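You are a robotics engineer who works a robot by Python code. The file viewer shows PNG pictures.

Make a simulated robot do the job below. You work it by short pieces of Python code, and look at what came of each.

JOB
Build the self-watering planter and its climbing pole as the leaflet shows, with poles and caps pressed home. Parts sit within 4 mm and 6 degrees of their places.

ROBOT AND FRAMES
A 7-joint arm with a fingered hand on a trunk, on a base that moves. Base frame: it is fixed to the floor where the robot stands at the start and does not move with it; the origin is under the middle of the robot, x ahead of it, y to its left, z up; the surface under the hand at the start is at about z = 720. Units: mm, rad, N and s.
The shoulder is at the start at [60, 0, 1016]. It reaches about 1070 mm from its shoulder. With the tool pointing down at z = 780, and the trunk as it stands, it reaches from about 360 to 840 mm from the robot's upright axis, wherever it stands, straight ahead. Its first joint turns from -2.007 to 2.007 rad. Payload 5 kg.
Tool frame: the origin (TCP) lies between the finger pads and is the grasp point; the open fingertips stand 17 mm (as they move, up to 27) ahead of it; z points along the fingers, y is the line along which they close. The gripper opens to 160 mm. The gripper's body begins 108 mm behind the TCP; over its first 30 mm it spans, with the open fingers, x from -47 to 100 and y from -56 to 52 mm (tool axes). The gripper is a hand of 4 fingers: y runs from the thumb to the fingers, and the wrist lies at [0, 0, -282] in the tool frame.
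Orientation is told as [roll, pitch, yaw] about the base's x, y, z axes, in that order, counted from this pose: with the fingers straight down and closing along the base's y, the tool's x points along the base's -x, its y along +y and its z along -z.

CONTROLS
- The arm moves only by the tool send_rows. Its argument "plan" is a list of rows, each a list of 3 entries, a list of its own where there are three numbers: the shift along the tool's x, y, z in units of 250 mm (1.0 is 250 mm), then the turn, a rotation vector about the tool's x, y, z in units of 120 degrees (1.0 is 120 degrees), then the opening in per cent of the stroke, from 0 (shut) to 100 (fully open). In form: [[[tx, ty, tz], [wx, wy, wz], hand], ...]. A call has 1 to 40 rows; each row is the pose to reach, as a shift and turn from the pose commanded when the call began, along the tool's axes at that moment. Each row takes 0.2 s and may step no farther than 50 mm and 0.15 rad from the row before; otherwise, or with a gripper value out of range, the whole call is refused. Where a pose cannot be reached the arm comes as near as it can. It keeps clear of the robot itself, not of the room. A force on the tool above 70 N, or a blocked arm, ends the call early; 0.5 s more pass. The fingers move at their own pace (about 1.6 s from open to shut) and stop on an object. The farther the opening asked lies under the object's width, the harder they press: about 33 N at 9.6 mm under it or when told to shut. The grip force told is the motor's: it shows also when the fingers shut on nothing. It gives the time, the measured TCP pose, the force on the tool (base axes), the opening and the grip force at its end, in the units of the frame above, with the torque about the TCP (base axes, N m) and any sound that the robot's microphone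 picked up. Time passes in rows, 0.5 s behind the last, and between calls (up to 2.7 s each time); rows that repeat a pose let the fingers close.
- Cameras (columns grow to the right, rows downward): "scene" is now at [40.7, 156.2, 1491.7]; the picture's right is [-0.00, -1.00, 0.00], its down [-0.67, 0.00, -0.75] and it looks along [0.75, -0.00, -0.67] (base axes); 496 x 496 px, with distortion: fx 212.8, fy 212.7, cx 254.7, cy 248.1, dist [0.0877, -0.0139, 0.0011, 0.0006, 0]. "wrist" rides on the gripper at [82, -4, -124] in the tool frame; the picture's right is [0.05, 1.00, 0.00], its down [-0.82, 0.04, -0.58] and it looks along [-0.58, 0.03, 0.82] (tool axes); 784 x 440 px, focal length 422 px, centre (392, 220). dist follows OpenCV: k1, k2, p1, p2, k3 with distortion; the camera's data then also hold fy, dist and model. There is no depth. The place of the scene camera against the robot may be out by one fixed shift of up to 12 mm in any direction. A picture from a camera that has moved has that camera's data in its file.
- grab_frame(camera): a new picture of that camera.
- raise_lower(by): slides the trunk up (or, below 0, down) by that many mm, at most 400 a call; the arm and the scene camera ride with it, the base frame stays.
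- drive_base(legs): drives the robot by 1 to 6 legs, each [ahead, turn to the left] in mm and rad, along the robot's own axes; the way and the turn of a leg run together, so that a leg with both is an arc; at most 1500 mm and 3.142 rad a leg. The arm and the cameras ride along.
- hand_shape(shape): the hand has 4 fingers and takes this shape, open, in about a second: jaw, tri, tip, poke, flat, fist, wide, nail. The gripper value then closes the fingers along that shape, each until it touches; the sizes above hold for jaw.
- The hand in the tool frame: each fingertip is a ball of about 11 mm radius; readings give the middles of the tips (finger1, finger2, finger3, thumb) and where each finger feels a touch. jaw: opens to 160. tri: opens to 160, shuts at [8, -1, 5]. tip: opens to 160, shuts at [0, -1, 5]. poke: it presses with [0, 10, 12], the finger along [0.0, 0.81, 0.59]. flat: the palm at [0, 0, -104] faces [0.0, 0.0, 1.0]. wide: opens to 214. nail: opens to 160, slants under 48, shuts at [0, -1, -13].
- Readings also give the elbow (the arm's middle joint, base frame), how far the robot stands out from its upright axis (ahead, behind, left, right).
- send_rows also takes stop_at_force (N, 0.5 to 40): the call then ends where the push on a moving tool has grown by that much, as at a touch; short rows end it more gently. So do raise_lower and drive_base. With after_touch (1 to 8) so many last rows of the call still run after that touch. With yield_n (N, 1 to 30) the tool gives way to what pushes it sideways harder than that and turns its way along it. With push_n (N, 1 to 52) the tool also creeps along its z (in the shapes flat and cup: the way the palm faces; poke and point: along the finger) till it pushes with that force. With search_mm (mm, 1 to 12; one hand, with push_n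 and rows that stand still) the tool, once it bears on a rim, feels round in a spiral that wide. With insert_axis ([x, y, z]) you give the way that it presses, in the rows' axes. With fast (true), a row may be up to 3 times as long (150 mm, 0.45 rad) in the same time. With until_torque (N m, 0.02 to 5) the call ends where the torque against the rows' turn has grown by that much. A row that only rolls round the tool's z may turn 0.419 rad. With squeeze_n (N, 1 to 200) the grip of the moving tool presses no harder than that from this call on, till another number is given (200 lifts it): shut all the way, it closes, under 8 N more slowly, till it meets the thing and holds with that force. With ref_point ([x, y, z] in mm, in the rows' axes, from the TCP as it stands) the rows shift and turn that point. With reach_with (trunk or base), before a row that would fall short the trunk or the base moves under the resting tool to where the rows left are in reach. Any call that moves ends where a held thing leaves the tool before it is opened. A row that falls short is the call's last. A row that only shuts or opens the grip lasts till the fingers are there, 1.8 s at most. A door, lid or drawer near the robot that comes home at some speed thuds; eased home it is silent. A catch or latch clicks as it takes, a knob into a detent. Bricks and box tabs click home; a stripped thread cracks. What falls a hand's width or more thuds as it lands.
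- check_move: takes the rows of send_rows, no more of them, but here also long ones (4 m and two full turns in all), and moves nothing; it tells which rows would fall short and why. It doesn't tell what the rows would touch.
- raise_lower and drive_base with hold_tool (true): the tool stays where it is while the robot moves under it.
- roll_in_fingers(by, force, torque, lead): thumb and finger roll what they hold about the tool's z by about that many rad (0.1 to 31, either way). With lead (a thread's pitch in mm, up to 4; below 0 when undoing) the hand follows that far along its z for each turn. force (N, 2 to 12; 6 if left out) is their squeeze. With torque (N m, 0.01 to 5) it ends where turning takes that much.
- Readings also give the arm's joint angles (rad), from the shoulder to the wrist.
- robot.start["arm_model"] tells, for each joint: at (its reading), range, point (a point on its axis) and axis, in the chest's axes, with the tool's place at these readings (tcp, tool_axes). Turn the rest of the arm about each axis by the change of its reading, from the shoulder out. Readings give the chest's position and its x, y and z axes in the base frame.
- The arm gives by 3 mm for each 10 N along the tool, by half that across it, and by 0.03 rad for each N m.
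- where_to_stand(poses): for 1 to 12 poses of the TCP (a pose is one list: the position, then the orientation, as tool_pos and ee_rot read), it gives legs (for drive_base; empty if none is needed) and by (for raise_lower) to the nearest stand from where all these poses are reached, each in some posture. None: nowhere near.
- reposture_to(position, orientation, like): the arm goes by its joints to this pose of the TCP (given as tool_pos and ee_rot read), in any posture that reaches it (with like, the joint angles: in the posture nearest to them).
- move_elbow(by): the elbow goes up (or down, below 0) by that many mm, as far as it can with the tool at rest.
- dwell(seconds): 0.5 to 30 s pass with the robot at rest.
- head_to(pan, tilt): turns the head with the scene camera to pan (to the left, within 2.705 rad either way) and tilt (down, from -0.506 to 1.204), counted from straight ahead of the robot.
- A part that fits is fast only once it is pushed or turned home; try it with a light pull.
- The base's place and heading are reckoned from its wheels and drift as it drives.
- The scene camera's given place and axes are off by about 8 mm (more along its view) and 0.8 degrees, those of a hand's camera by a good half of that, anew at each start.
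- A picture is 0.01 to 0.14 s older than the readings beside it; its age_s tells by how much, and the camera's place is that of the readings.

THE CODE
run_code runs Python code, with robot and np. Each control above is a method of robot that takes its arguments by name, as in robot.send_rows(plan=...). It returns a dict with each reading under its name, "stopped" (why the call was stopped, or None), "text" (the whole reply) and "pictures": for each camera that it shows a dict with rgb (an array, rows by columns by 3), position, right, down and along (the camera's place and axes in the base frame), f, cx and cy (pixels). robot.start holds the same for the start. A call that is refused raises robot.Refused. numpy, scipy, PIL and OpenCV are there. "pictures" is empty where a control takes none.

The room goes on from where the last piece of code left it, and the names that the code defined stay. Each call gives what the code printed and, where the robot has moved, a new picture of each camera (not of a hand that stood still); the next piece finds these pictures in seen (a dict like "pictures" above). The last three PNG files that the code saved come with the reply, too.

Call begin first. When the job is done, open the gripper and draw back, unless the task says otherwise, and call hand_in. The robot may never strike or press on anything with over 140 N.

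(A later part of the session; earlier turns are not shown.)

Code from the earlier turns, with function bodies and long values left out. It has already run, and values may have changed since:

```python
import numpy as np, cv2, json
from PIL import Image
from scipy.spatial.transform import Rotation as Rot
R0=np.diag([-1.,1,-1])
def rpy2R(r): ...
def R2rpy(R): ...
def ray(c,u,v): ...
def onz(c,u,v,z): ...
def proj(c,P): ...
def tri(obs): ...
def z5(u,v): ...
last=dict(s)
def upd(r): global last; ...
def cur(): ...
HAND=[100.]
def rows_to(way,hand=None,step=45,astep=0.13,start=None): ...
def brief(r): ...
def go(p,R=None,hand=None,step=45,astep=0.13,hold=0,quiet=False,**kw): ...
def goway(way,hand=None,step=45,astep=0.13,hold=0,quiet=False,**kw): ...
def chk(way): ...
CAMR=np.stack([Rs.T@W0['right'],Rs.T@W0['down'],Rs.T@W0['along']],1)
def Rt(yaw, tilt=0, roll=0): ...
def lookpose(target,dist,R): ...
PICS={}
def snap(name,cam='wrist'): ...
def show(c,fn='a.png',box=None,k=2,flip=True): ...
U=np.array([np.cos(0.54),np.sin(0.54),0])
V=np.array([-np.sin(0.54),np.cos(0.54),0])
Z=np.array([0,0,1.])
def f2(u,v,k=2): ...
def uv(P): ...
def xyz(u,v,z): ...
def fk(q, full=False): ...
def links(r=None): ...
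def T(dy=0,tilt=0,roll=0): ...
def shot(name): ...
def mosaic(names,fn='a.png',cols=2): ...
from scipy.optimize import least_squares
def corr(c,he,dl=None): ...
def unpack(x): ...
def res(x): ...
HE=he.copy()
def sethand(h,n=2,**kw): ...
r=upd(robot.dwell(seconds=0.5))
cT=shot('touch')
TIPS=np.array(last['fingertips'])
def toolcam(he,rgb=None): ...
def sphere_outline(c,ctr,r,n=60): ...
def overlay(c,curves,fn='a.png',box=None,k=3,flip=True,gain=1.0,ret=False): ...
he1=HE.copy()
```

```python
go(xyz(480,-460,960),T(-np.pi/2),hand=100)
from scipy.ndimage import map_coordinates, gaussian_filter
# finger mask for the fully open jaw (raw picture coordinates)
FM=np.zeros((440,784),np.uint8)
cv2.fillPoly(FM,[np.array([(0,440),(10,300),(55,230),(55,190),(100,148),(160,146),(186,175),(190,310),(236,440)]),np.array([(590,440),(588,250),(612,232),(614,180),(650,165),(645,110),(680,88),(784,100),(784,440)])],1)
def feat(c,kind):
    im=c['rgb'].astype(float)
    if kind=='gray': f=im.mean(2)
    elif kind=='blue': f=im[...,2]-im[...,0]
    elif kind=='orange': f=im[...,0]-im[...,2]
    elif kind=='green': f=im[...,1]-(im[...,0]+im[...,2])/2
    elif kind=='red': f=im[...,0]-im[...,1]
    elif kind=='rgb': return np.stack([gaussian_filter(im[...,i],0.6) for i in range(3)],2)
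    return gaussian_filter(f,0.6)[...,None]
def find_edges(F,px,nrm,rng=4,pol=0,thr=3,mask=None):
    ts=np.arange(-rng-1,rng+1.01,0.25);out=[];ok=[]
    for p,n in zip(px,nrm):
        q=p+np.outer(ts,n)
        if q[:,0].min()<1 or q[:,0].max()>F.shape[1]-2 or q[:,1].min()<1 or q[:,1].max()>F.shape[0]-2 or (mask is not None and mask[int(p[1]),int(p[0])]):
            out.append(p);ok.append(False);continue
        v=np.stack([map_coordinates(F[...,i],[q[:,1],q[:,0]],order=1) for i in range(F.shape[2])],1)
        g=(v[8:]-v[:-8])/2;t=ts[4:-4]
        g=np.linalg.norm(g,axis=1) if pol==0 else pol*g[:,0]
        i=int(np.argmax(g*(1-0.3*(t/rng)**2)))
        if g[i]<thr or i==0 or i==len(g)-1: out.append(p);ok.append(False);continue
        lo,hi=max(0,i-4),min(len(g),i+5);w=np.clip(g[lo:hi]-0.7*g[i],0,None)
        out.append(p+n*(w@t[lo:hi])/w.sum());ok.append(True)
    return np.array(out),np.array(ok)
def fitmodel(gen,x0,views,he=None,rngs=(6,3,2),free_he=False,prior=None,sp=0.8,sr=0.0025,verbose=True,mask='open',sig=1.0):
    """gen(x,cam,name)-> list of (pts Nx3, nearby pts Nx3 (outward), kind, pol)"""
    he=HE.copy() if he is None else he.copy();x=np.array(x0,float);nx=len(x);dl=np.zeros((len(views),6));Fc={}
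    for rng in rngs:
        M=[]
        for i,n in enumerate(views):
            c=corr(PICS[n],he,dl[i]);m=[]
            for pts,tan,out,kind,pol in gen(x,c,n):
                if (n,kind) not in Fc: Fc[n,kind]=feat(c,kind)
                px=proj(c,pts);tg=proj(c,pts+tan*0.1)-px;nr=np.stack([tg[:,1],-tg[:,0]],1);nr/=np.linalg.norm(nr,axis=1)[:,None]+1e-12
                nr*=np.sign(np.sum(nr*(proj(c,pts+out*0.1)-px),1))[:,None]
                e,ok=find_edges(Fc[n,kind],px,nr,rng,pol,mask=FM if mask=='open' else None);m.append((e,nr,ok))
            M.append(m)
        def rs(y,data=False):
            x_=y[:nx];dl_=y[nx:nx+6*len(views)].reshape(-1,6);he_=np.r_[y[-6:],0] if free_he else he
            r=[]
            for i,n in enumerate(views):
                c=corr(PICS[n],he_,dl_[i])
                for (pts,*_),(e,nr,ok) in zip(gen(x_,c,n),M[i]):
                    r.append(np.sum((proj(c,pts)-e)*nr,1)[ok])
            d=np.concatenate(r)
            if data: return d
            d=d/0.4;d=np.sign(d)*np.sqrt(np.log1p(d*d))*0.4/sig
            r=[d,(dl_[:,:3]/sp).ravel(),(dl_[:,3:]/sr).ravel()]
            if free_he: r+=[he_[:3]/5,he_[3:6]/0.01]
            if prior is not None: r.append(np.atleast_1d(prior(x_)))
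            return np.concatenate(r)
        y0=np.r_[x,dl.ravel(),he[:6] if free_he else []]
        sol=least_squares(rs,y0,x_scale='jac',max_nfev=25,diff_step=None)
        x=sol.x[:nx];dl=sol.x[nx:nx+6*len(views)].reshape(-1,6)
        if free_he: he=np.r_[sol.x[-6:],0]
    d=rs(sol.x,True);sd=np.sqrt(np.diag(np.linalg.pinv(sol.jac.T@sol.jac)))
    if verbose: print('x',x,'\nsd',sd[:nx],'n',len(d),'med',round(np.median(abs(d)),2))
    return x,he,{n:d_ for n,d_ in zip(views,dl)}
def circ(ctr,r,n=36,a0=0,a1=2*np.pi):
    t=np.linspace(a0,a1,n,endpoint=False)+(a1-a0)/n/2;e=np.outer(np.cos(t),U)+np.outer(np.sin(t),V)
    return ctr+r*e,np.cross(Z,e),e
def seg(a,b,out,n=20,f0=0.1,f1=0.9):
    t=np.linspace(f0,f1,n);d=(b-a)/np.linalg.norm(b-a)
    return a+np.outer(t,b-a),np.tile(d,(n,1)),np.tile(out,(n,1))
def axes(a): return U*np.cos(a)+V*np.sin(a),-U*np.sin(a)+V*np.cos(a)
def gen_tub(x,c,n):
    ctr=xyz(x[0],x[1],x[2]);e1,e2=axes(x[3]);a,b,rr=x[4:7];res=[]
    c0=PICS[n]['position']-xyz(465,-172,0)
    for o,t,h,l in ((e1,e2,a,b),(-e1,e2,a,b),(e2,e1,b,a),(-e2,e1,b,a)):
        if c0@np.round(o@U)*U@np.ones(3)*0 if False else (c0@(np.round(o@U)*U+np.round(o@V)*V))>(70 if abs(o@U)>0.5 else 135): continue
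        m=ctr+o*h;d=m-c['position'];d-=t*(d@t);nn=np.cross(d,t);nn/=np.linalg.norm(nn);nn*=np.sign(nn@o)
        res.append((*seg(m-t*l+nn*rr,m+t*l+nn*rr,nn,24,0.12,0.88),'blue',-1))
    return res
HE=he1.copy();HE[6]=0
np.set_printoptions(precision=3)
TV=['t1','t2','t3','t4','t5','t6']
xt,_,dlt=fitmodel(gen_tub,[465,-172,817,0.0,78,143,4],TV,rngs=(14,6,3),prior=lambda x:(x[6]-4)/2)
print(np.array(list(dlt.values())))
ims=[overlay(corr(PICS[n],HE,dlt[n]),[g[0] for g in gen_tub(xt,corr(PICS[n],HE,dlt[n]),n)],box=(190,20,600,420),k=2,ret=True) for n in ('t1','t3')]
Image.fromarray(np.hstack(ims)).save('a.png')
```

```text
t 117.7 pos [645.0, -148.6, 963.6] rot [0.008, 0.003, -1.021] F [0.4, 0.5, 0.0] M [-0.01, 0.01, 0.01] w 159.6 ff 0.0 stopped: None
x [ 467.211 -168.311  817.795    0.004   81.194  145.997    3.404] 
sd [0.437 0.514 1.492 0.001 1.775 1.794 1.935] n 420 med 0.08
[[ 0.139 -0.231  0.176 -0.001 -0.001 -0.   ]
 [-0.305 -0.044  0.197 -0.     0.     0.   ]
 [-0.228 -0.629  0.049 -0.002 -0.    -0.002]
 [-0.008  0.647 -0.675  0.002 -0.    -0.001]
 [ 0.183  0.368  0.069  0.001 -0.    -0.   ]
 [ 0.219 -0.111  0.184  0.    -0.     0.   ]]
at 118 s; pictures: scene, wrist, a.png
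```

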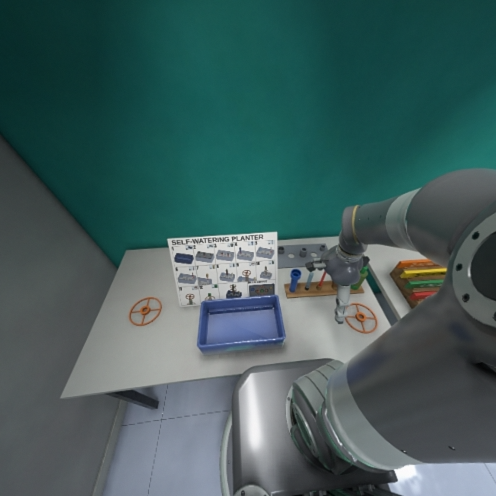

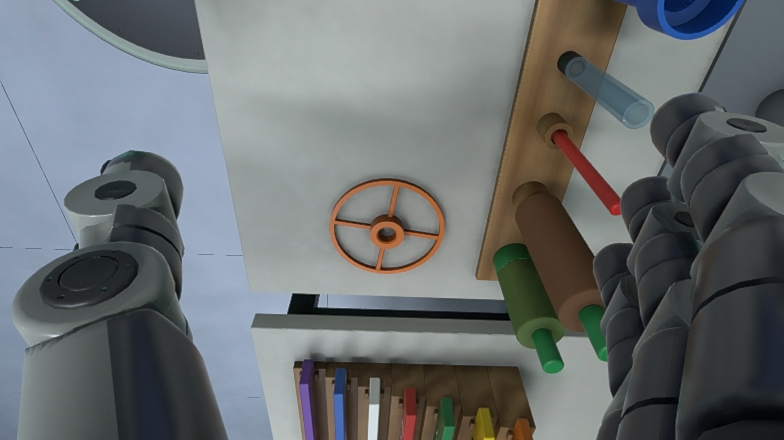

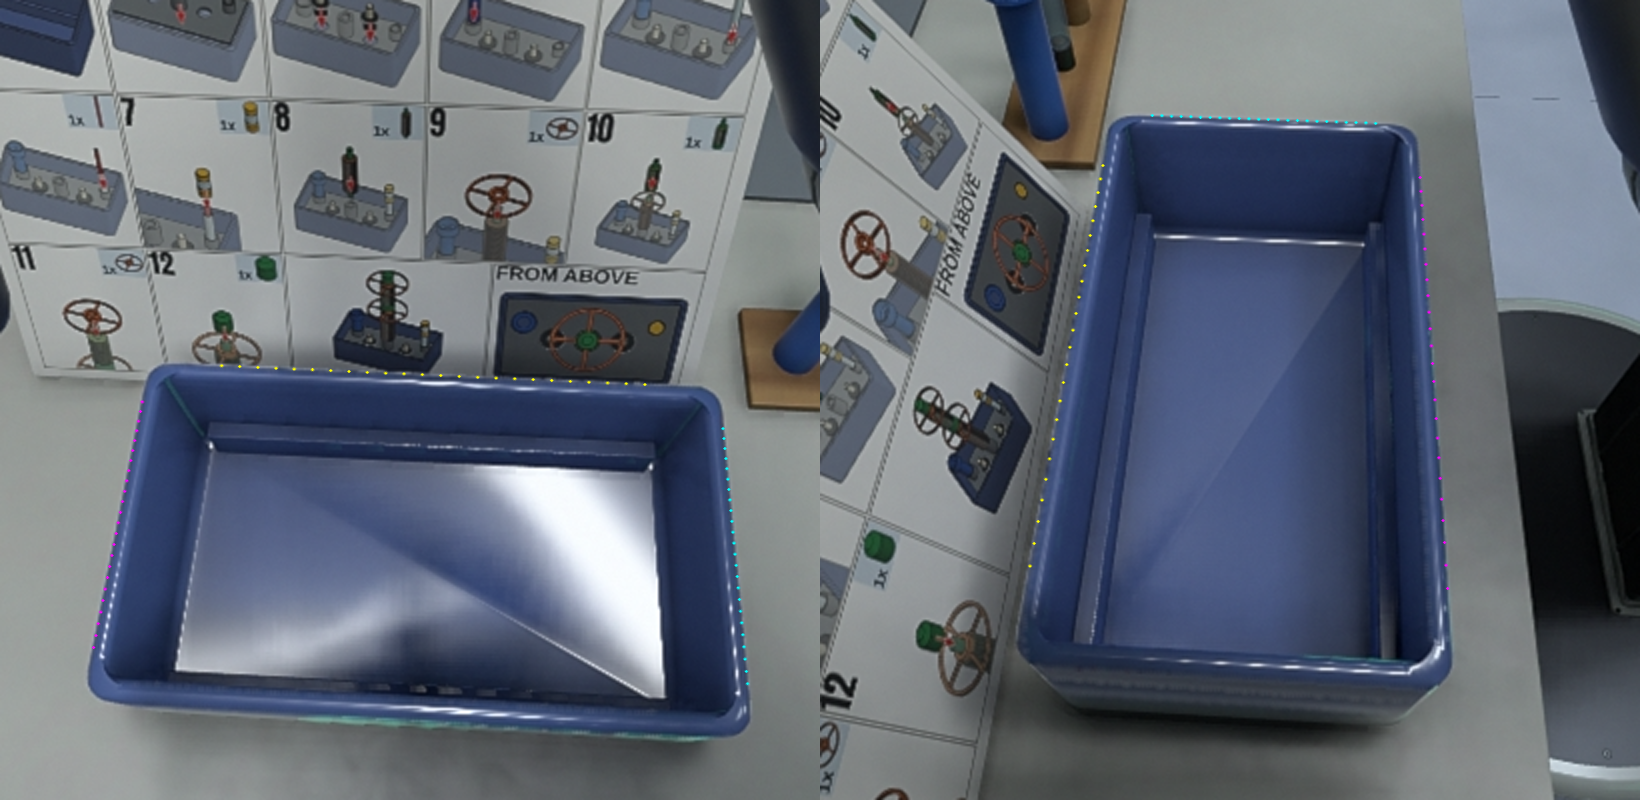

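```python
def cyl_sil(c,ctr,r,z0,z1,kind='rgb',pol=0,n=10,ax=None):
    ax=Z if ax is None else ax
    res=[];b=np.array([ctr[0],ctr[1],0.]) if len(ctr)==2 else np.array(ctr,float)
    d=c['position']-b;d=d-ax*(d@ax);L=np.linalg.norm(d);d/=L;s_=np.cross(ax,d);k=min(r/L,0.99)
    for sg in (1,-1):
        e=d*k+sg*s_*np.sqrt(1-k*k)
        res.append((*seg(b+ax*z0+e*r,b+ax*z1+e*r,e,n,0,1),kind,pol))
    return res
def azim(n,ctr):
    d=PICS[n]['position']-ctr;return np.arctan2(d@V,d@U)
def gen_deck(x,c,n):
    ctr=xyz(*x[:3]);e1,e2=axes(x[3]);a,b=x[4:6];res=[]
    for o,t,h,l in ((e1,e2,a,b),(-e1,e2,a,b),(e2,e1,b,a),(-e2,e1,b,a)):
        m=ctr+o*h
        near=(PICS[n]['position']-xyz(817,-493,0))@o>(72 if abs(o@U)>0.5 else 137)
        if near: m=m-Z*x[6]
        res.append((*seg(m-t*l,m+t*l,o,14,0.05,0.95),'gray',1))
    for sg in (1,-1):
        p=ctr+e2*sg*x[7];az=azim(n,xyz(817,-493+58*sg,0))
        res.append((*circ(p,x[8],8,az-1.1,az+1.1),'gray',-1))
        res.append((*circ(p-Z*x[6],x[8],8,az+np.pi-1.1,az+np.pi+1.1),'gray',-1))
    res.append((*circ(ctr+Z*x[9],x[10],20),'gray',1))
    res.append((*circ(ctr+e1*x[11]+e2*x[12]+Z*x[13],x[14],20),'gray',1))
    res.append((*circ(ctr+e1*x[15]+e2*x[16]+Z*x[17],x[18],20),'gray',1))
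    res.append((*circ(ctr+Z*x[9],x[19],20),'gray',-1))
    return res
DV=['c1','c2','c3','c4','c8','c9','c10']
x0=[817.5,-493.1,723.5,-0.017,72.3,137.8,3,58,15,47,9,29.3,107.5,27,14.5,29.3,-108,26,9,17]
xd,_,dld=fitmodel(gen_deck,x0,DV,rngs=(4,2,2))
print(np.array(list(dld.values())))
ims=[overlay(corr(PICS[n],HE,dld[n]),[g[0] for g in gen_deck(xd,corr(PICS[n],HE,dld[n]),n)],box=b,k=4,ret=True,gain=1.5) for n,b in (('c3',(230,120,545,295)),)]
Image.fromarray(np.hstack(ims)).save('a.png')
```

```text
x [ 817.541 -493.245  724.842   -0.016   73.419  138.629    4.07    58.091   15.496   44.326    9.413   29.737  108.162   24.377   14.51    29.613 -108.364
   24.808    9.5     16.427] 
sd [0.529 0.445 1.158 0.001 0.221 0.346 0.625 0.181 0.167 0.431 0.11  0.324 0.358 0.607 0.137 0.25  0.285 0.521 0.106 0.167] n 1032 med 0.12
[[-0.269  0.118 -0.12  -0.     0.001  0.001]
 [-0.423  0.056 -0.091 -0.001  0.002  0.001]
 [ 0.512 -0.063  0.424 -0.001 -0.002 -0.   ]
 [ 0.255 -0.5    0.017 -0.001 -0.001 -0.001]
 [-1.003  0.5    0.186  0.002  0.003  0.   ]
 [ 0.618 -0.439 -0.148 -0.001 -0.001 -0.001]
 [ 0.31   0.328 -0.269  0.    -0.    -0.001]]
at 118 s; pictures: a.png
```

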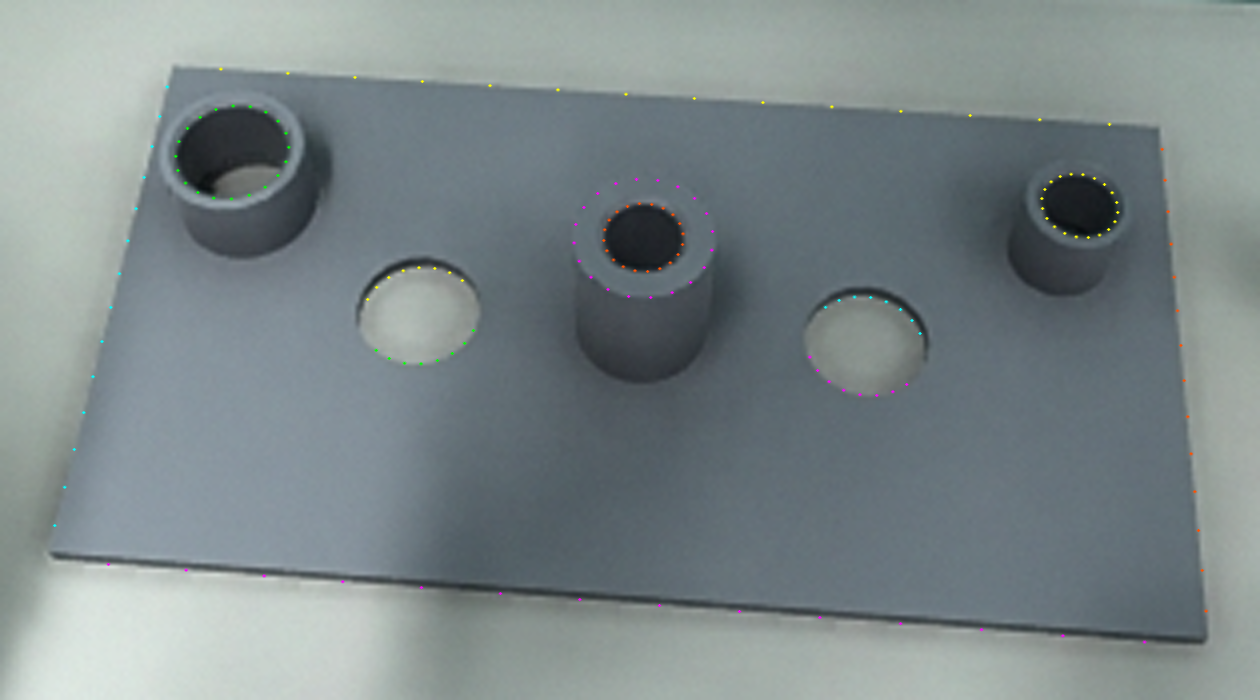

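```python
LOG=[]
def upd(r):
    global last
    last=r
    if 'joint angles' in r: LOG.append({k:r[k] for k in ('tool_pos','ee_rot','joint angles','chest position','trunk travel left (down, up)','force')})
    if r.get('pictures') and 'wrist' in r['pictures']:
        c=r['pictures']['wrist'];R=rpy2R(r['ee_rot']);Rc=np.stack([c['right'],c['down'],c['along']],1)
        LOG[-1]['mount']=np.r_[R.T@(c['position']-np.array(r['tool_pos'])),Rot.from_matrix(CAMR.T@R.T@Rc).as_rotvec()]
    return r
def brief(r):
    R=rpy2R(r['ee_rot']);e=Rot.from_matrix(Rot.from_euler('z',-0.54).as_matrix()@R@R0.T).as_euler('xyz')
    F=np.array(r['force']);M=np.array(r['moment'])
    print('uvz',np.round(uv(r['tool_pos']),1),'rpy',np.round(e,3),'F',np.round(uv(F),1),'M',np.round(uv(M),2),'w',r['width'],'ff',r['finger_force'],('touch '+str(r['touch'])) if r.get('touch') else '',('SOUND '+str(r['sound'])) if r.get('sound') else '',('STOP '+r['stopped'][:110]) if r['stopped'] else '')
    extra=[l for l in r['text'].split('\n') if ':' not in l or any(w in l.lower() for w in ('sound','heard','click','thud'))]
    if extra: print('   ',extra)
def mv(du=0,dv=0,dz=0,dyaw=0,rv=None,hand=None,step=45,astep=0.13,hold=0,quiet=False,about=None,**kw):
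    p,R=cur();w=np.array([0,0,dyaw],float) if rv is None else xyz(*rv)
    Q=Rot.from_rotvec(w).as_matrix();p2=p+xyz(du,dv,dz)
    if about is not None: p2=p2+(np.eye(3)-Q)@(about-p)
    return go(p2,Q@R,hand,step,astep,hold,quiet,**kw)
Y0=0.54
go(xyz(560,-470,1100),T(-0.7))
brief(upd(robot.raise_lower(by=-80)))
go(xyz(802.5+15,-493.2,1000),T(-0.016),hand=45)
go(xyz(817.5,-493.2,850),T(-0.016),hold=2);shot('d1');print(last['joint angles'],links())
print(np.array([l['mount'] for l in LOG if 'mount' in l]))
```

```text
uvz [ 561.8 -468.8 1097.4] rpy [-0.006  0.006 -0.694] F [ 0.2 -0.2 -0.2] M [ 0.02 -0.01 -0.02] w 159.6 ff 0.0   
uvz [ 561.3 -469.3 1017.5] rpy [-0.005  0.004 -0.698] F [-0.8 -0.2 -0.5] M [-0.02 -0.01  0.03] w 159.6 ff 0.0   
uvz [ 821.  -493.4  997.7] rpy [-0.008  0.004 -0.016] F [ 0.2 -0.8  0.7] M [0.01 0.03 0.  ] w 75.9 ff 2.1   
uvz [ 815.3 -491.   852.6] rpy [ 0.006 -0.002 -0.019] F [-0.5  0.4  0. ] M [ 0.02 -0.   -0.04] w 71.5 ff 0.0   
[-0.042, 0.789, -0.506, 1.304, 0.012, 1.353, -2.412] [array([ 175.479, -333.944, 1015.382]), array([ 475.05 , -334.083, 1263.371]), array([ 813.656, -491.654, 1134.239]), array([ 814.117, -490.048,  852.544])]
[]
at 124 s; pictures: scene, wrist
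```

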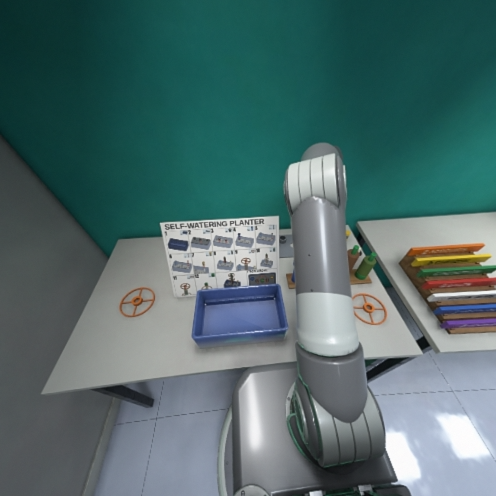

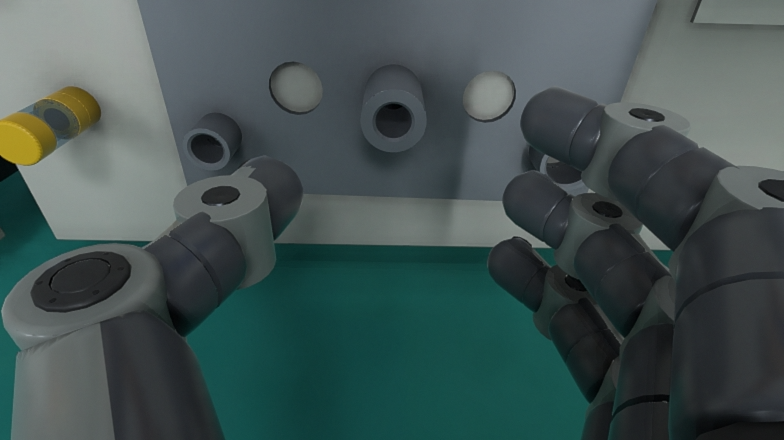

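```python
CAMP0=np.array([82,-3.8,-124.5])
def tool_of(c):
    Rc=np.stack([c['right'],c['down'],c['along']],1);R=Rc@CAMR.T
    u_,_,vt=np.linalg.svd(R);R=u_@vt
    return c['position']-R@CAMP0,R
def rest(t=0.5,quiet=True):
    r=upd(robot.dwell(seconds=t))
    if not quiet: brief(r)
    return r
def fine(p,R,n=3,tol=0.9,atol=0.004,quiet=False):
    for i in range(n):
        rest();pc,Rc=cur();e=np.linalg.norm(p-pc);a=np.linalg.norm(Rot.from_matrix(Rc.T@R).as_rotvec())
        if e<tol and a<atol: break
        g=1.0 if i==0 else 0.7
        go(pc+g*(p-pc),Rc@Rot.from_rotvec(g*Rot.from_matrix(Rc.T@R).as_rotvec()).as_matrix(),hold=1,quiet=True)
    else: rest()
    if not quiet: brief(last)
def cam(n): return corr(PICS[n],HE)
def fit1(gen,x0,n,**kw):
    kw.setdefault('mask',None)
    return fitmodel(gen,x0,[n],sp=0.01,sr=0.00002,**kw)[0]
def intool(n,P):
    p,R=tool_of(PICS[n]);return R.T@(P-p)
go(xyz(817.5,-493.2,800),T(-0.016),hand=36,step=25);fine(xyz(817.5,-493.2,800),T(-0.016));shot('d2')
def gen_sock(x,c,n): 
    ctr=xyz(x[0],x[1],x[2]);return [(*circ(ctr,9.42,30),'gray',1)]
for n in ('d1','d2'):
    x=fit1(gen_sock,[817.5,-493.2,769.2],n,rngs=(8,4,2),prior=lambda x:(x[2]-769.2)/0.3);print(intool(n,xyz(*x)),uv(tool_of(PICS[n])[0]))
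overlay(cam('d2'),[g[0] for g in gen_deck(xd,cam('d2'),'d2')],k=2,gain=1.4)
```

```text
uvz [ 819.8 -494.5  799.8] rpy [ 0.006 -0.002 -0.019] F [ 0.  -0.9  0.3] M [-0.01 -0.03  0.02] w 56.8 ff 0.0   
uvz [ 817.  -493.   800.2] rpy [-0.004 -0.001 -0.009] F [0.2 0.3 0. ] M [ 0.02 -0.04  0.01] w 57.7 ff 0.1   
x [ 818.49  -493.092  769.217] 
sd [0.216 0.149 0.298] n 30 med 0.14
[-2.914 -3.018 84.646] [ 815.47  -490.438  853.871]
x [ 818.069 -492.566  769.225] 
sd [0.229 0.119 0.295] n 30 med 0.1
[-1.227  0.514 31.383] [ 816.758 -493.033  800.606]
at 129 s; pictures: scene, wrist, a.png
```

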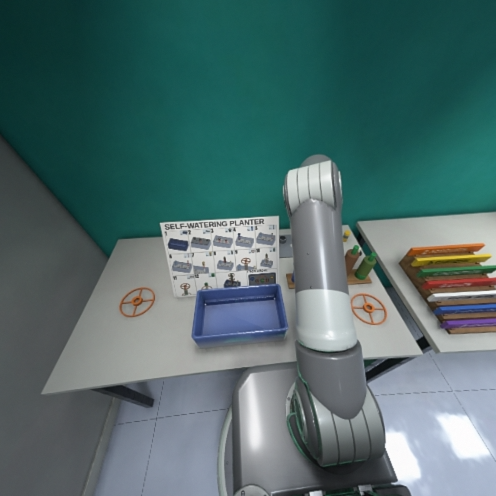

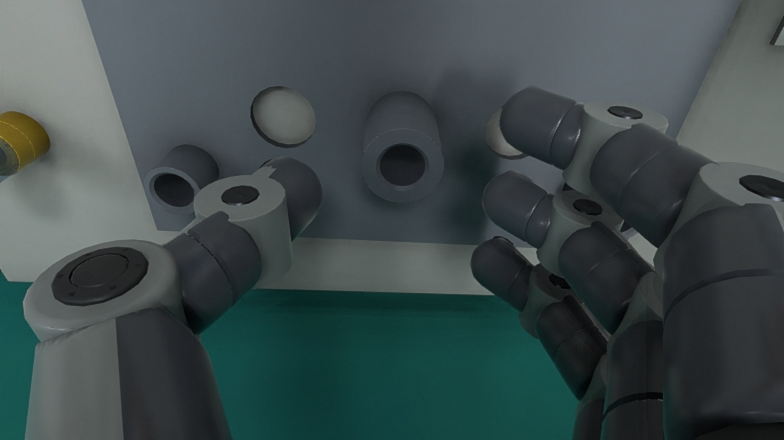

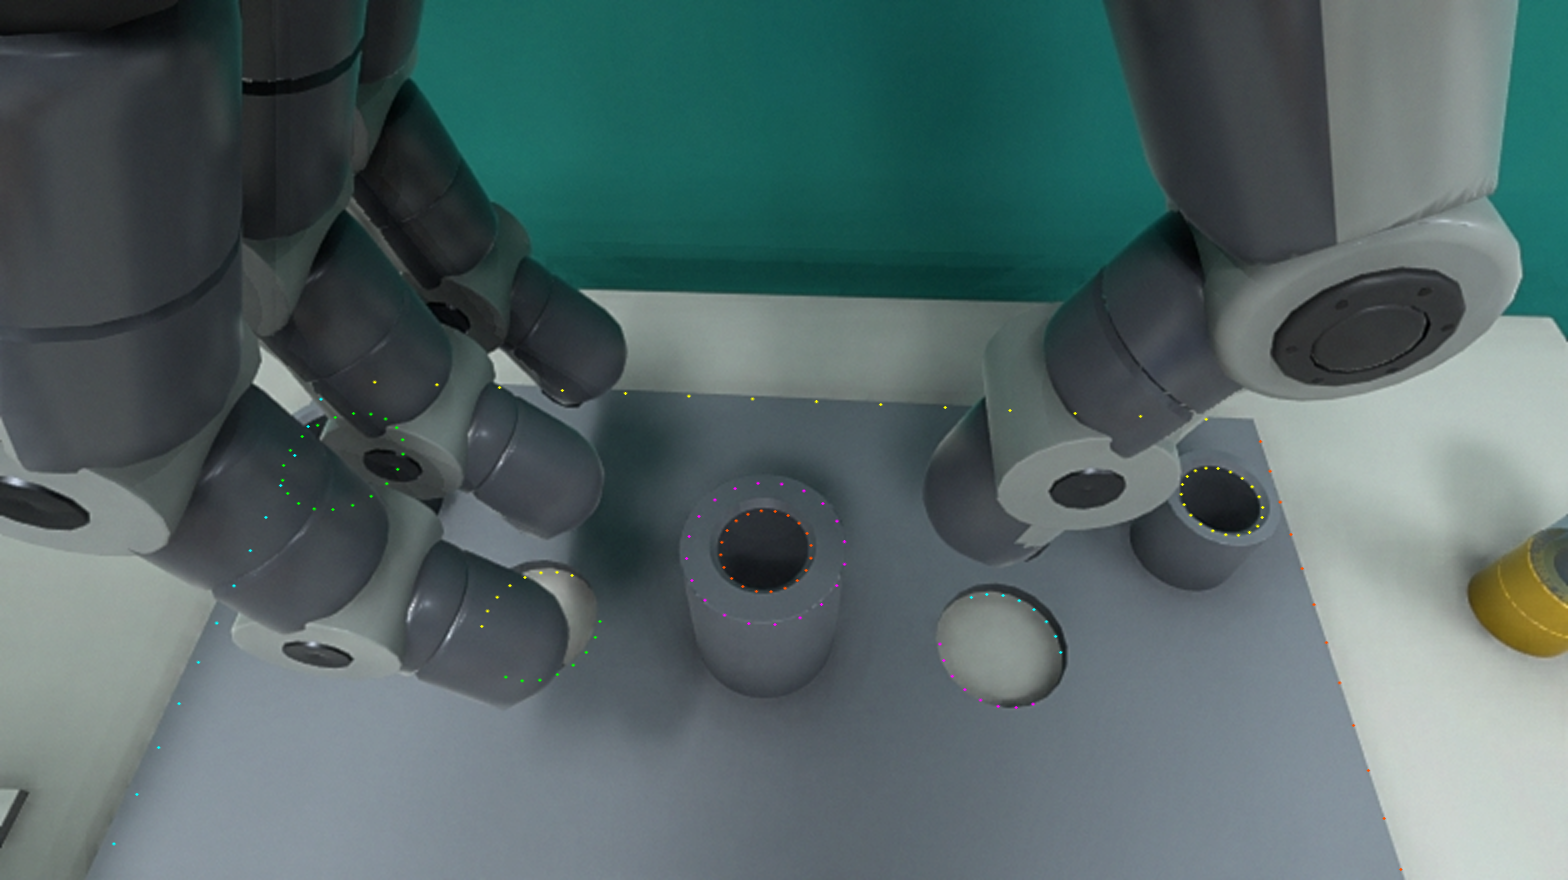

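```python
go(xyz(817.8,-493.0,763),T(-0.016),step=10,stop_at_force=6);fine(xyz(817.8,-493.0,763),T(-0.016))
r=sethand(12,n=3,squeeze_n=22);brief(r);print(r['fingertips'])
shot('d3')
mv(dz=18,step=5,hold=2);print(last['fingertips']);shot('d4')
mosaic(['d3','d4'])
```

```text
uvz [ 817.4 -492.5  760.9] rpy [ 0.005  0.001 -0.018] F [-0.1  0.5  0.2] M [ 0.02  0.03 -0.01] w 57.7 ff 0.0   
uvz [ 817.  -492.8  763.8] rpy [ 0.004  0.001 -0.019] F [-0.4  0.3  0.2] M [ 0.04 -0.01 -0.01] w 57.9 ff 0.0   
uvz [ 817.1 -492.7  763.6] rpy [ 0.011  0.    -0.018] F [-1.1  0.2  0.8] M [ 0.16 -0.03  0.01] w 22.8 ff 18.1 touch [None, [-2.8, 22.4, 7.1], None, [-1.7, -11.3, 2.6]]  
[[30.3, 12.6, 3.4], [-0.2, 28.9, 7.1], [-29.6, 13.2, 3.3], [-0.3, -21.5, 3.4]]
uvz [ 819.  -491.   780.9] rpy [ 0.007  0.002 -0.019] F [-0.3 -0.2 -2.8] M [-0.03 -0.02 -0.03] w 22.2 ff 9.4 touch [None, [-2.5, 19.8, 6.9], None, [-1.9, -13.6, 5.8]]  
[[29.5, 17.1, 4.8], [-0.3, 27.8, 7.6], [-30.0, 18.0, 5.1], [-0.7, -23.6, 4.3]]
at 138 s; pictures: scene, wrist, a.png
```

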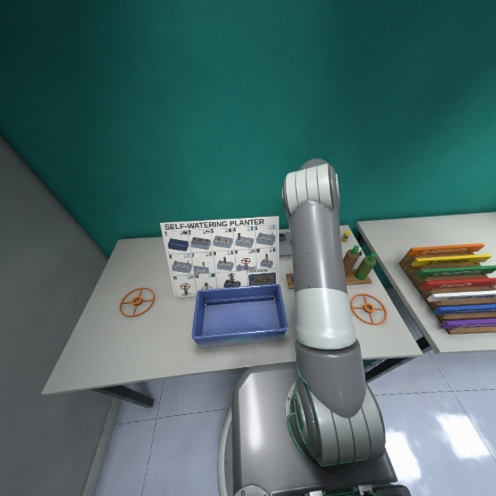

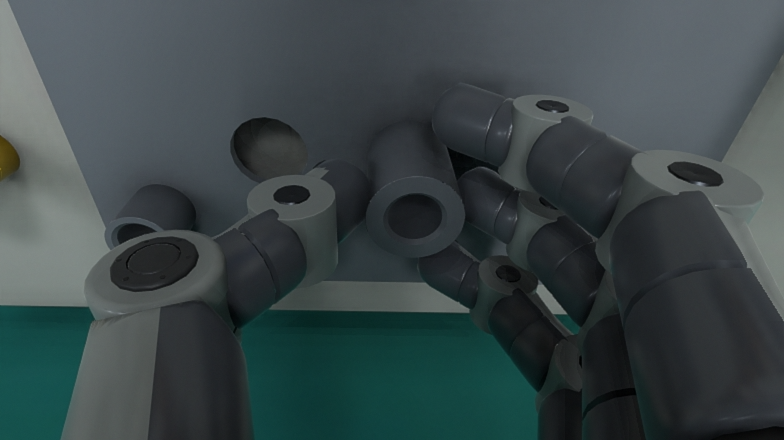

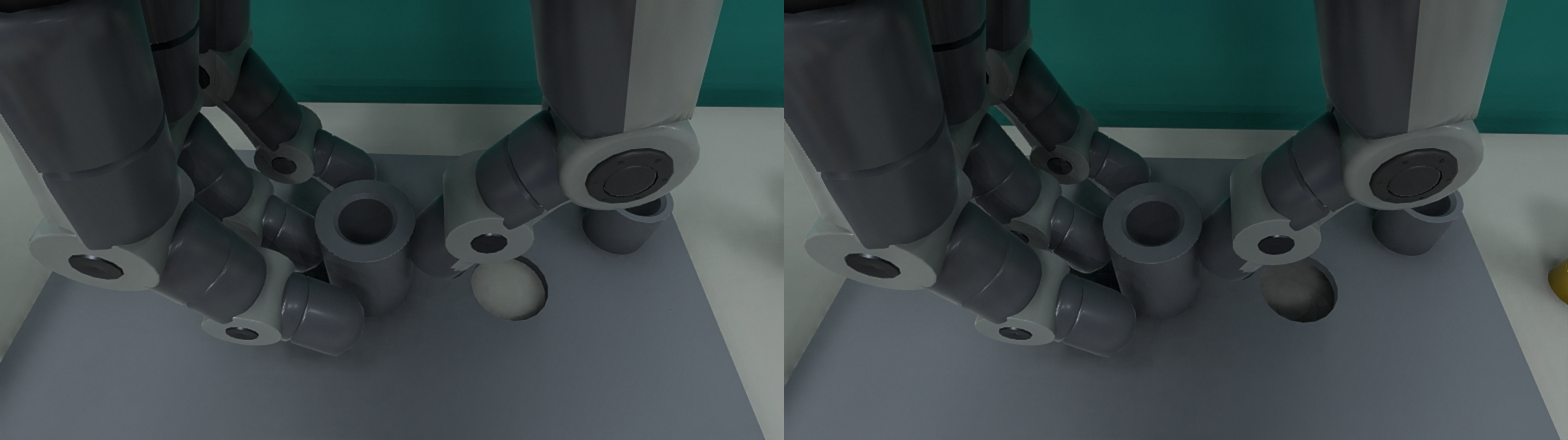

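```python
mv(dz=3,hand=0,hold=3,squeeze_n=25);rest(quiet=False);print(last['fingertips']);shot('d5')
DK=dict(a=73.42,b=138.63,t=4.07,h=58.09,hr=15.5,cz=44.3,cr=9.42,big=(29.7,108.2,24.5,14.5),small=(29.6,-108.35,24.7,9.5),co=17.2)
def pose6(x):
    R=np.stack([U,V,Z],1)@Rot.from_euler('xyz',x[3:6]).as_matrix();return xyz(*x[:3]),R
def circ3(ctr,e1,e2,r,n=30,a0=0,a1=2*np.pi):
    t=np.linspace(a0,a1,n,endpoint=False)+(a1-a0)/n/2;e=np.outer(np.cos(t),e1)+np.outer(np.sin(t),e2)
    return ctr+r*e,np.cross(np.cross(e1,e2),e),e
def gen_held(x,c,n):
    o,R=pose6(x);e1,e2,e3=R.T;a,b=DK['a'],DK['b'];res=[]
    res.append((*seg(o+e1*a-e2*40,o+e1*a-e2*8,e1,12,0,1),'gray',1))
    res.append((*seg(o-e2*b-e1*25,o-e2*b+e1*25,-e2,20,0,1),'gray',1))
    res.append((*seg(o+e2*b-e1*25,o+e2*b-e1*8,e2,12,0,1),'gray',1))
    res.append((*circ3(o+e3*DK['cz'],e1,e2,DK['cr'],20),'gray',1))
    res.append((*circ3(o-e2*DK['h'],e1,e2,DK['hr'],10,np.pi*0.6,np.pi*1.5),'gray',0))
    return res
p,R=cur();x0=[*(uv(p)+[0,4,-39]),0,0,-0.016]
for n in ('d5',):
    x=fit1(gen_held,x0,n,rngs=(12,6,3,2));o,Rd=pose6(x);pt,Rtool=tool_of(PICS[n])
    DECK_IN=(Rtool.T@(o-pt),Rtool.T@Rd);print(DECK_IN)
overlay(cam('d5'),[g[0] for g in gen_held(x,cam('d5'),'d5')],k=2,gain=1.8)
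```

```text
uvz [ 818.4 -492.3  783.5] rpy [ 0.007  0.002 -0.019] F [ 0.3 -0.1 -1.3] M [ 0.05  0.01 -0.01] w 19.6 ff 25.0 touch [None, [-1.7, 23.0, 7.2], None, [-2.4, -11.4, 4.3]]  
uvz [ 818.4 -492.3  783.5] rpy [ 0.007  0.002 -0.019] F [ 0.2 -0.5 -1.6] M [0.02 0.05 0.02] w 19.1 ff 25.1 touch [None, [-2.6, 22.5, 7.2], None, [-2.6, -11.0, 4.0]]  
[[29.7, 9.3, 1.9], [0.0, 30.1, 8.9], [-30.3, 9.4, 1.9], [0.1, -19.9, 3.2]]
x [ 818.153 -488.701  747.32    -0.086    0.008   -0.021] 
sd [0.174 0.114 0.107 0.001 0.002 0.004] n 73 med 0.1
(array([-0.992,  3.59 , 37.593]), array([[-1.   , -0.003, -0.008],
       [-0.004,  0.996,  0.09 ],
       [ 0.008,  0.09 , -0.996]]))
at 139 s; pictures: scene, wrist, a.png
```

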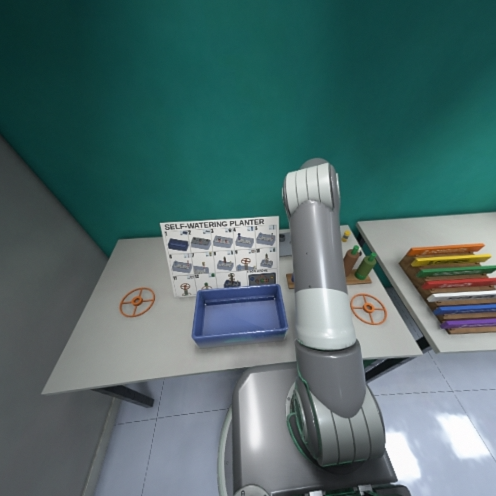

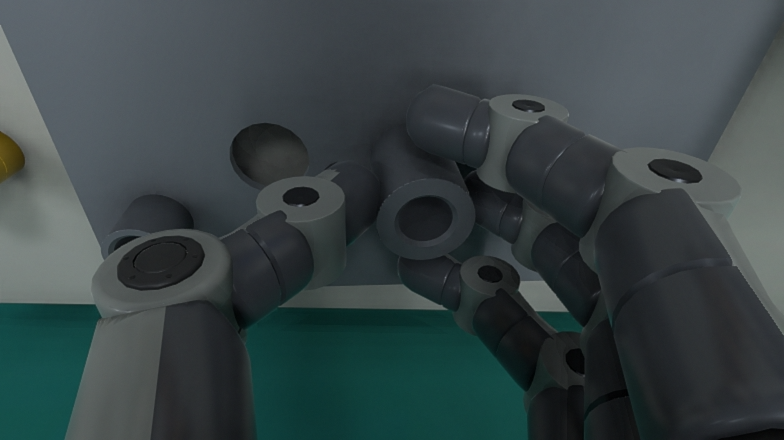

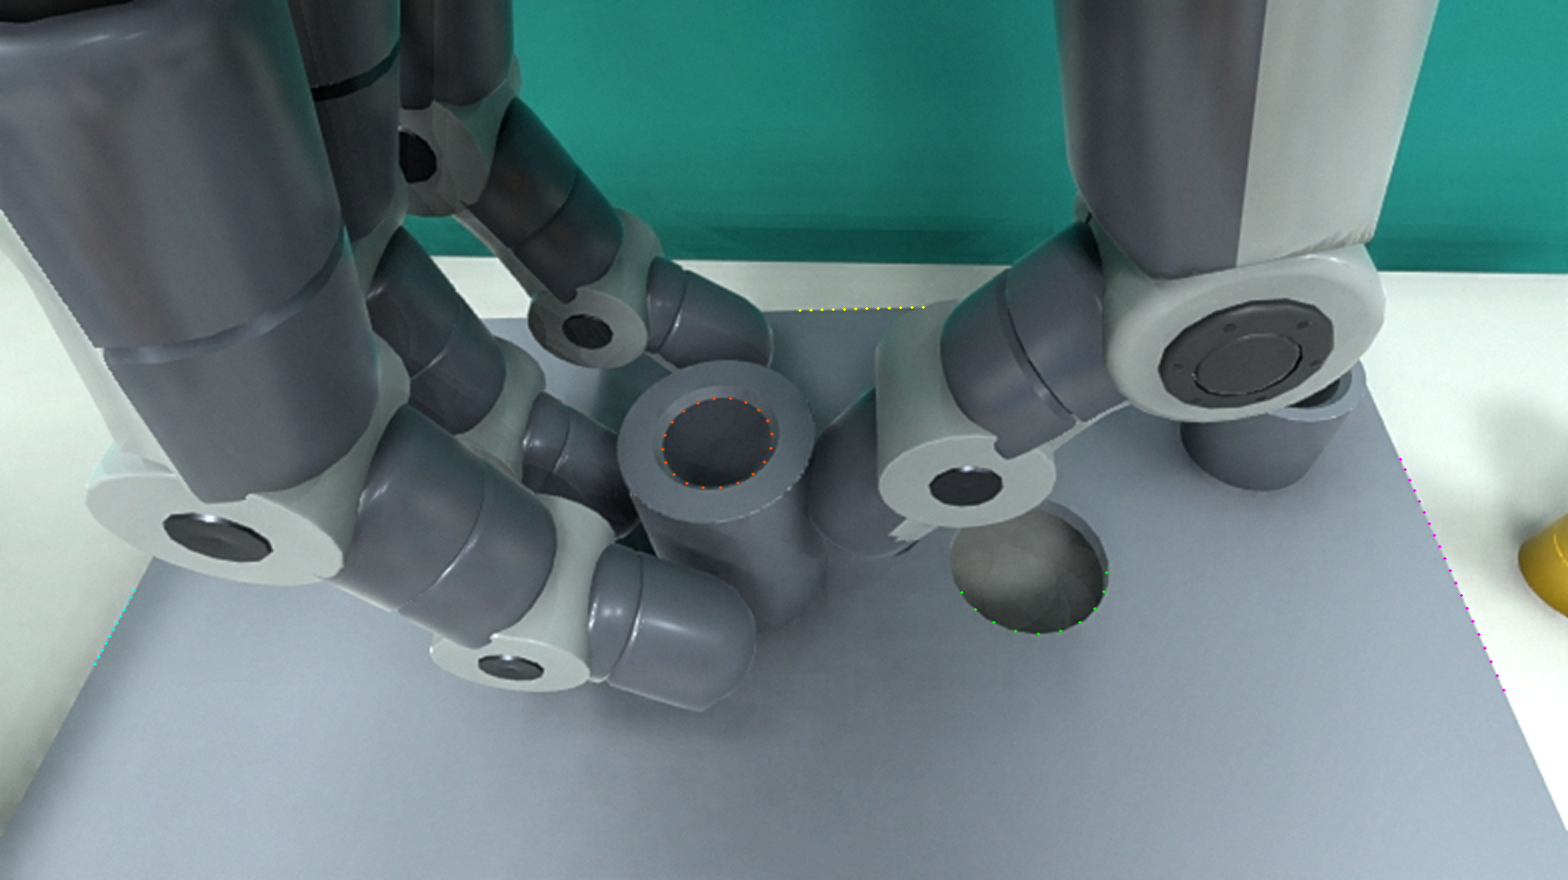

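```python
TAB=np.stack([U,V,Z],1)
def tool_for(o,Robj,IN):
    R=Robj@IN[1].T;return o-R@IN[0],R
Rtub=TAB@Rot.from_euler('z',0.004).as_matrix()
pA,RA=tool_for(xyz(467.2,-168.3,860),Rtub,DECK_IN)
way=[(xyz(825,-520,840),RA),(xyz(825,-525,1020),RA),(xyz(500,-500,1020),RA),(xyz(467,-168,1000),RA),(pA,RA),(pA-Z*100,RA)]
chk(way)
goway(way[:2],step=25)
goway(way[2:4],step=30);print(last['joint angles'])
go(pA,RA,step=25);fine(pA,RA);print(last['joint angles']);shot('d6')
```

```text
every row is in reach
fingertips at the last pose, as now bent (base frame): [[459.0, 79.0, 794.0], [473.0, 113.0, 790.0], [510.0, 110.0, 794.0], [499.0, 70.0, 791.0]]
uvz [ 824.7 -525.7 1017.9] rpy [ 0.084 -0.014  0.011] F [-0.6 -0.  -2.1] M [-0.04  0.01 -0.02] w 16.5 ff 25.0 touch [None, [-1.8, 23.3, 7.7], None, [-2.5, -11.0, 5.0]]  
uvz [ 465.  -168.8 1005. ] rpy [ 0.09  -0.004  0.008] F [ 0.8 -0.2 -2.3] M [-0.   -0.04  0.02] w 14.5 ff 24.6 touch [None, [-1.9, 21.0, 7.0], [-21.3, 5.9, 2.3], [-2.6, -11.6, 4.8]]  
[0.773, 1.304, 2.227, 2.217, -1.761, 2.26, -0.737]
uvz [ 467. -173.  897.] rpy [ 0.095 -0.004  0.008] F [ 0.2  0.1 -2. ] M [-0.02  0.04  0.01] w 14.5 ff 25.6 touch [None, [-1.4, 21.5, 6.8], [-21.4, 5.3, 2.1], [-1.2, -11.9, 5.5]]  
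uvz [ 466.1 -176.   897.8] rpy [ 0.088 -0.006  0.007] F [ 0.1 -0.2 -2.6] M [ 0.01  0.   -0.01] w 14.2 ff 24.4 touch [None, [-2.2, 20.9, 7.3], [-21.4, 4.6, 2.3], [-1.8, -11.1, 4.4]]  
[0.812, 1.477, 2.037, 2.4, -1.904, 2.128, -0.632]
at 156 s; pictures: scene, wrist
```

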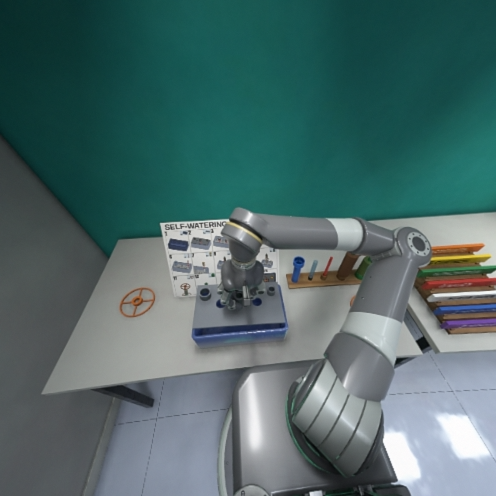

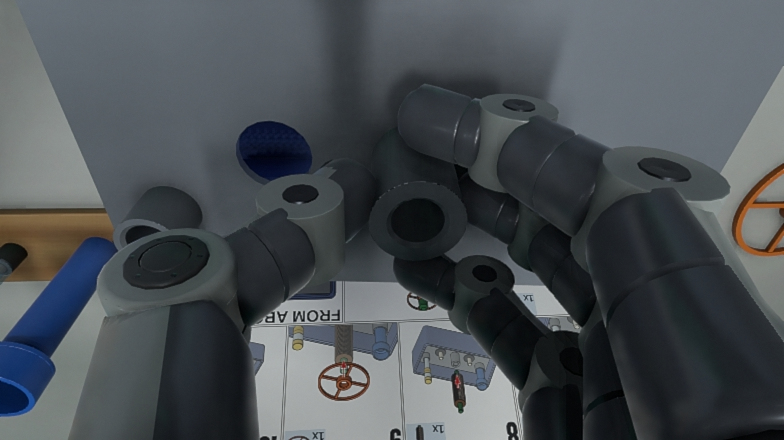

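```python
print(links(),last['fingertips'])
def deck_meas(n,x0=None,fn='a.png'):
    pt,Rtool=tool_of(PICS[n]);o=pt+Rtool@DECK_IN[0];Rd=Rtool@DECK_IN[1]
    x0=x0 or [*uv(o),*Rot.from_matrix(TAB.T@Rd).as_euler('xyz')]
    x=fit1(gen_held,x0,n,rngs=(14,8,4,2));o,Rd=pose6(x)
    overlay(cam(n),[g[0] for g in gen_held(x,cam(n),n)],fn,k=2,gain=2.2)
    return x,(Rtool.T@(o-pt),Rtool.T@Rd)
def gen_held(x,c,n):
    o,R=pose6(x);e1,e2,e3=R.T;a,b=DK['a'],DK['b'];res=[]
    res.append((*seg(o+e1*a-e2*45,o+e1*a-e2*8,e1,12,0,1),'gray',1))
    res.append((*seg(o-e2*b-e1*25,o-e2*b+e1*25,-e2,20,0,1),'rgb',0))
    res.append((*seg(o+e2*b-e1*25,o+e2*b-e1*0,e2,12,0,1),'rgb',0))
    res.append((*circ3(o+e3*DK['cz'],e1,e2,DK['cr'],20),'gray',1))
    res.append((*circ3(o-e2*DK['h'],e1,e2,DK['hr'],12,np.pi*0.6,np.pi*1.5),'rgb',0))
    return res
x,IN=deck_meas('d6');print(IN)
```

```text
[array([ 176.594, -333.454, 1016.594]), array([ 471.56 , -581.142, 1070.422]), array([ 465.511, -200.881, 1177.723]), array([ 467.149, -175.694,  897.156])] [[30.7, 5.7, 2.1], [-0.7, 27.6, 7.6], [-30.1, 8.1, 3.1], [0.1, -20.2, 4.7]]
x [ 468.638 -169.182  858.209    0.07     0.019    0.01 ] 
sd [0.168 0.108 0.109 0.001 0.002 0.004] n 72 med 0.08
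(array([-2.031,  4.322, 38.972]), array([[-1.   ,  0.001, -0.025],
       [ 0.   ,  1.   ,  0.02 ],
       [ 0.025,  0.02 , -1.   ]]))
at 156 s; pictures: a.png
```

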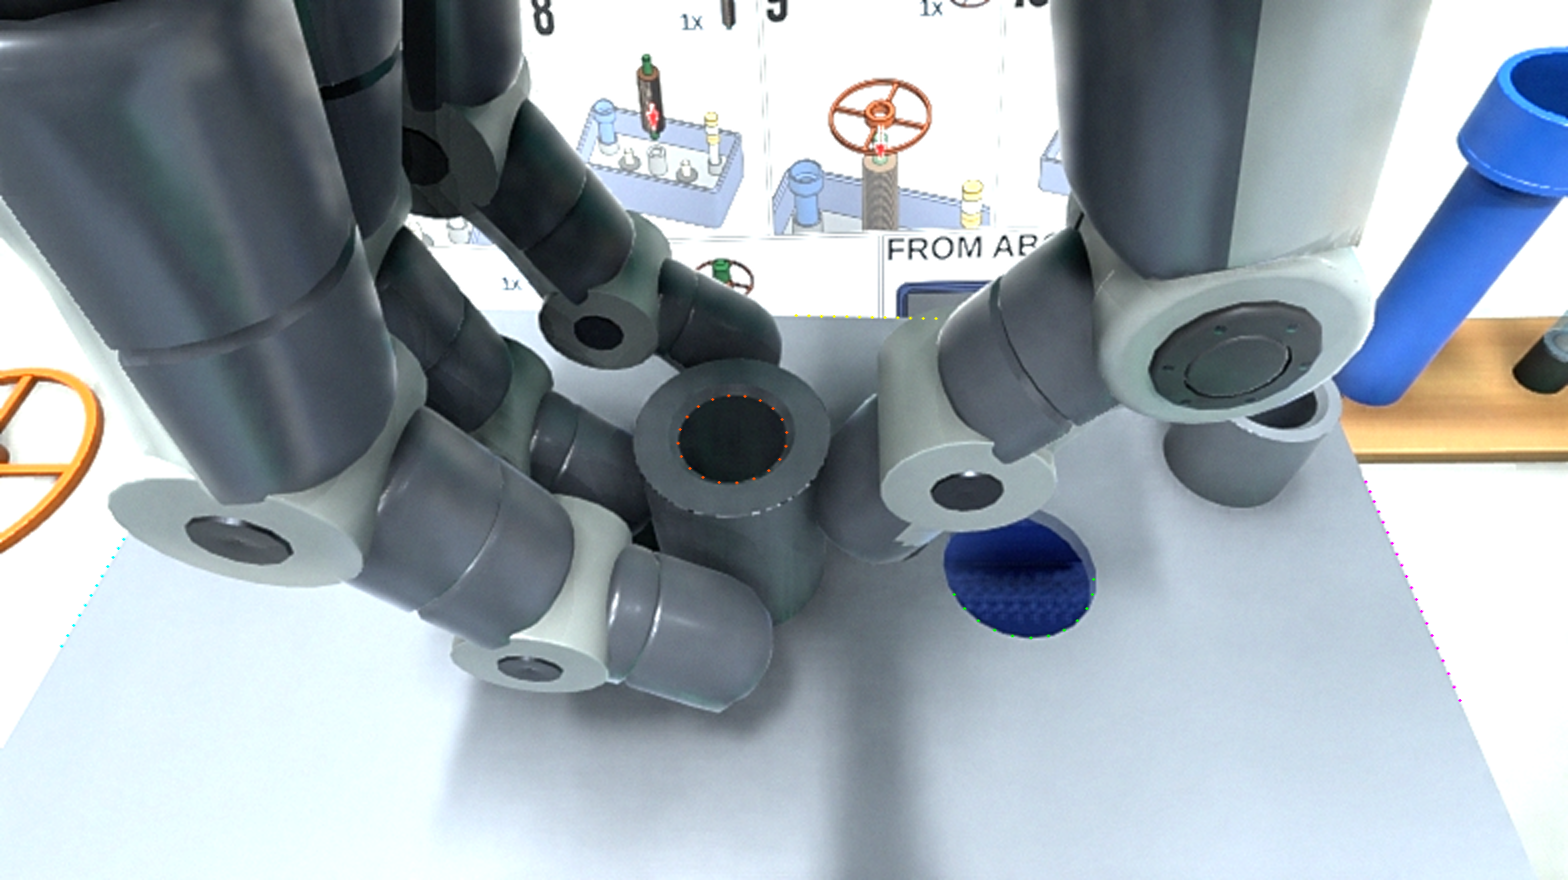

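```python
DECK_IN=IN
pA,RA=tool_for(xyz(467.2,-168.3,838),Rtub,DECK_IN)
go(pA,RA,step=8,astep=0.03);fine(pA,RA);shot('d7');x,IN=deck_meas('d7');print(IN,last['fingertips'])
```

```text
uvz [ 464.4 -173.6  875.1] rpy [ 0.02  -0.028  0.008] F [ 0.   0.4 -2.1] M [-0.02  0.   -0.02] w 14.2 ff 25.1 touch [None, [-2.1, 20.8, 7.3], [-21.5, 5.3, 2.3], [-1.1, -12.4, 5.0]]  
uvz [ 463.8 -173.5  877.7] rpy [ 0.021 -0.026  0.006] F [ 0.5  0.3 -1.7] M [-0.02 -0.02  0.02] w 14.7 ff 25.2 touch [None, [-2.4, 21.1, 6.7], [-20.6, 5.2, 1.3], [-1.4, -12.4, 5.4]]  
x [ 467.654 -168.634  838.791   -0.       0.002    0.008] 
sd [0.168 0.099 0.107 0.001 0.003 0.004] n 71 med 0.07
(array([-1.989,  4.329, 38.963]), array([[-1.   ,  0.001, -0.027],
       [ 0.   ,  1.   ,  0.02 ],
       [ 0.027,  0.02 , -0.999]])) [[30.7, 5.7, 2.1], [-0.7, 27.6, 7.6], [-30.1, 8.1, 3.1], [0.1, -20.2, 4.7]]
at 161 s; pictures: scene, wrist, a.png
```

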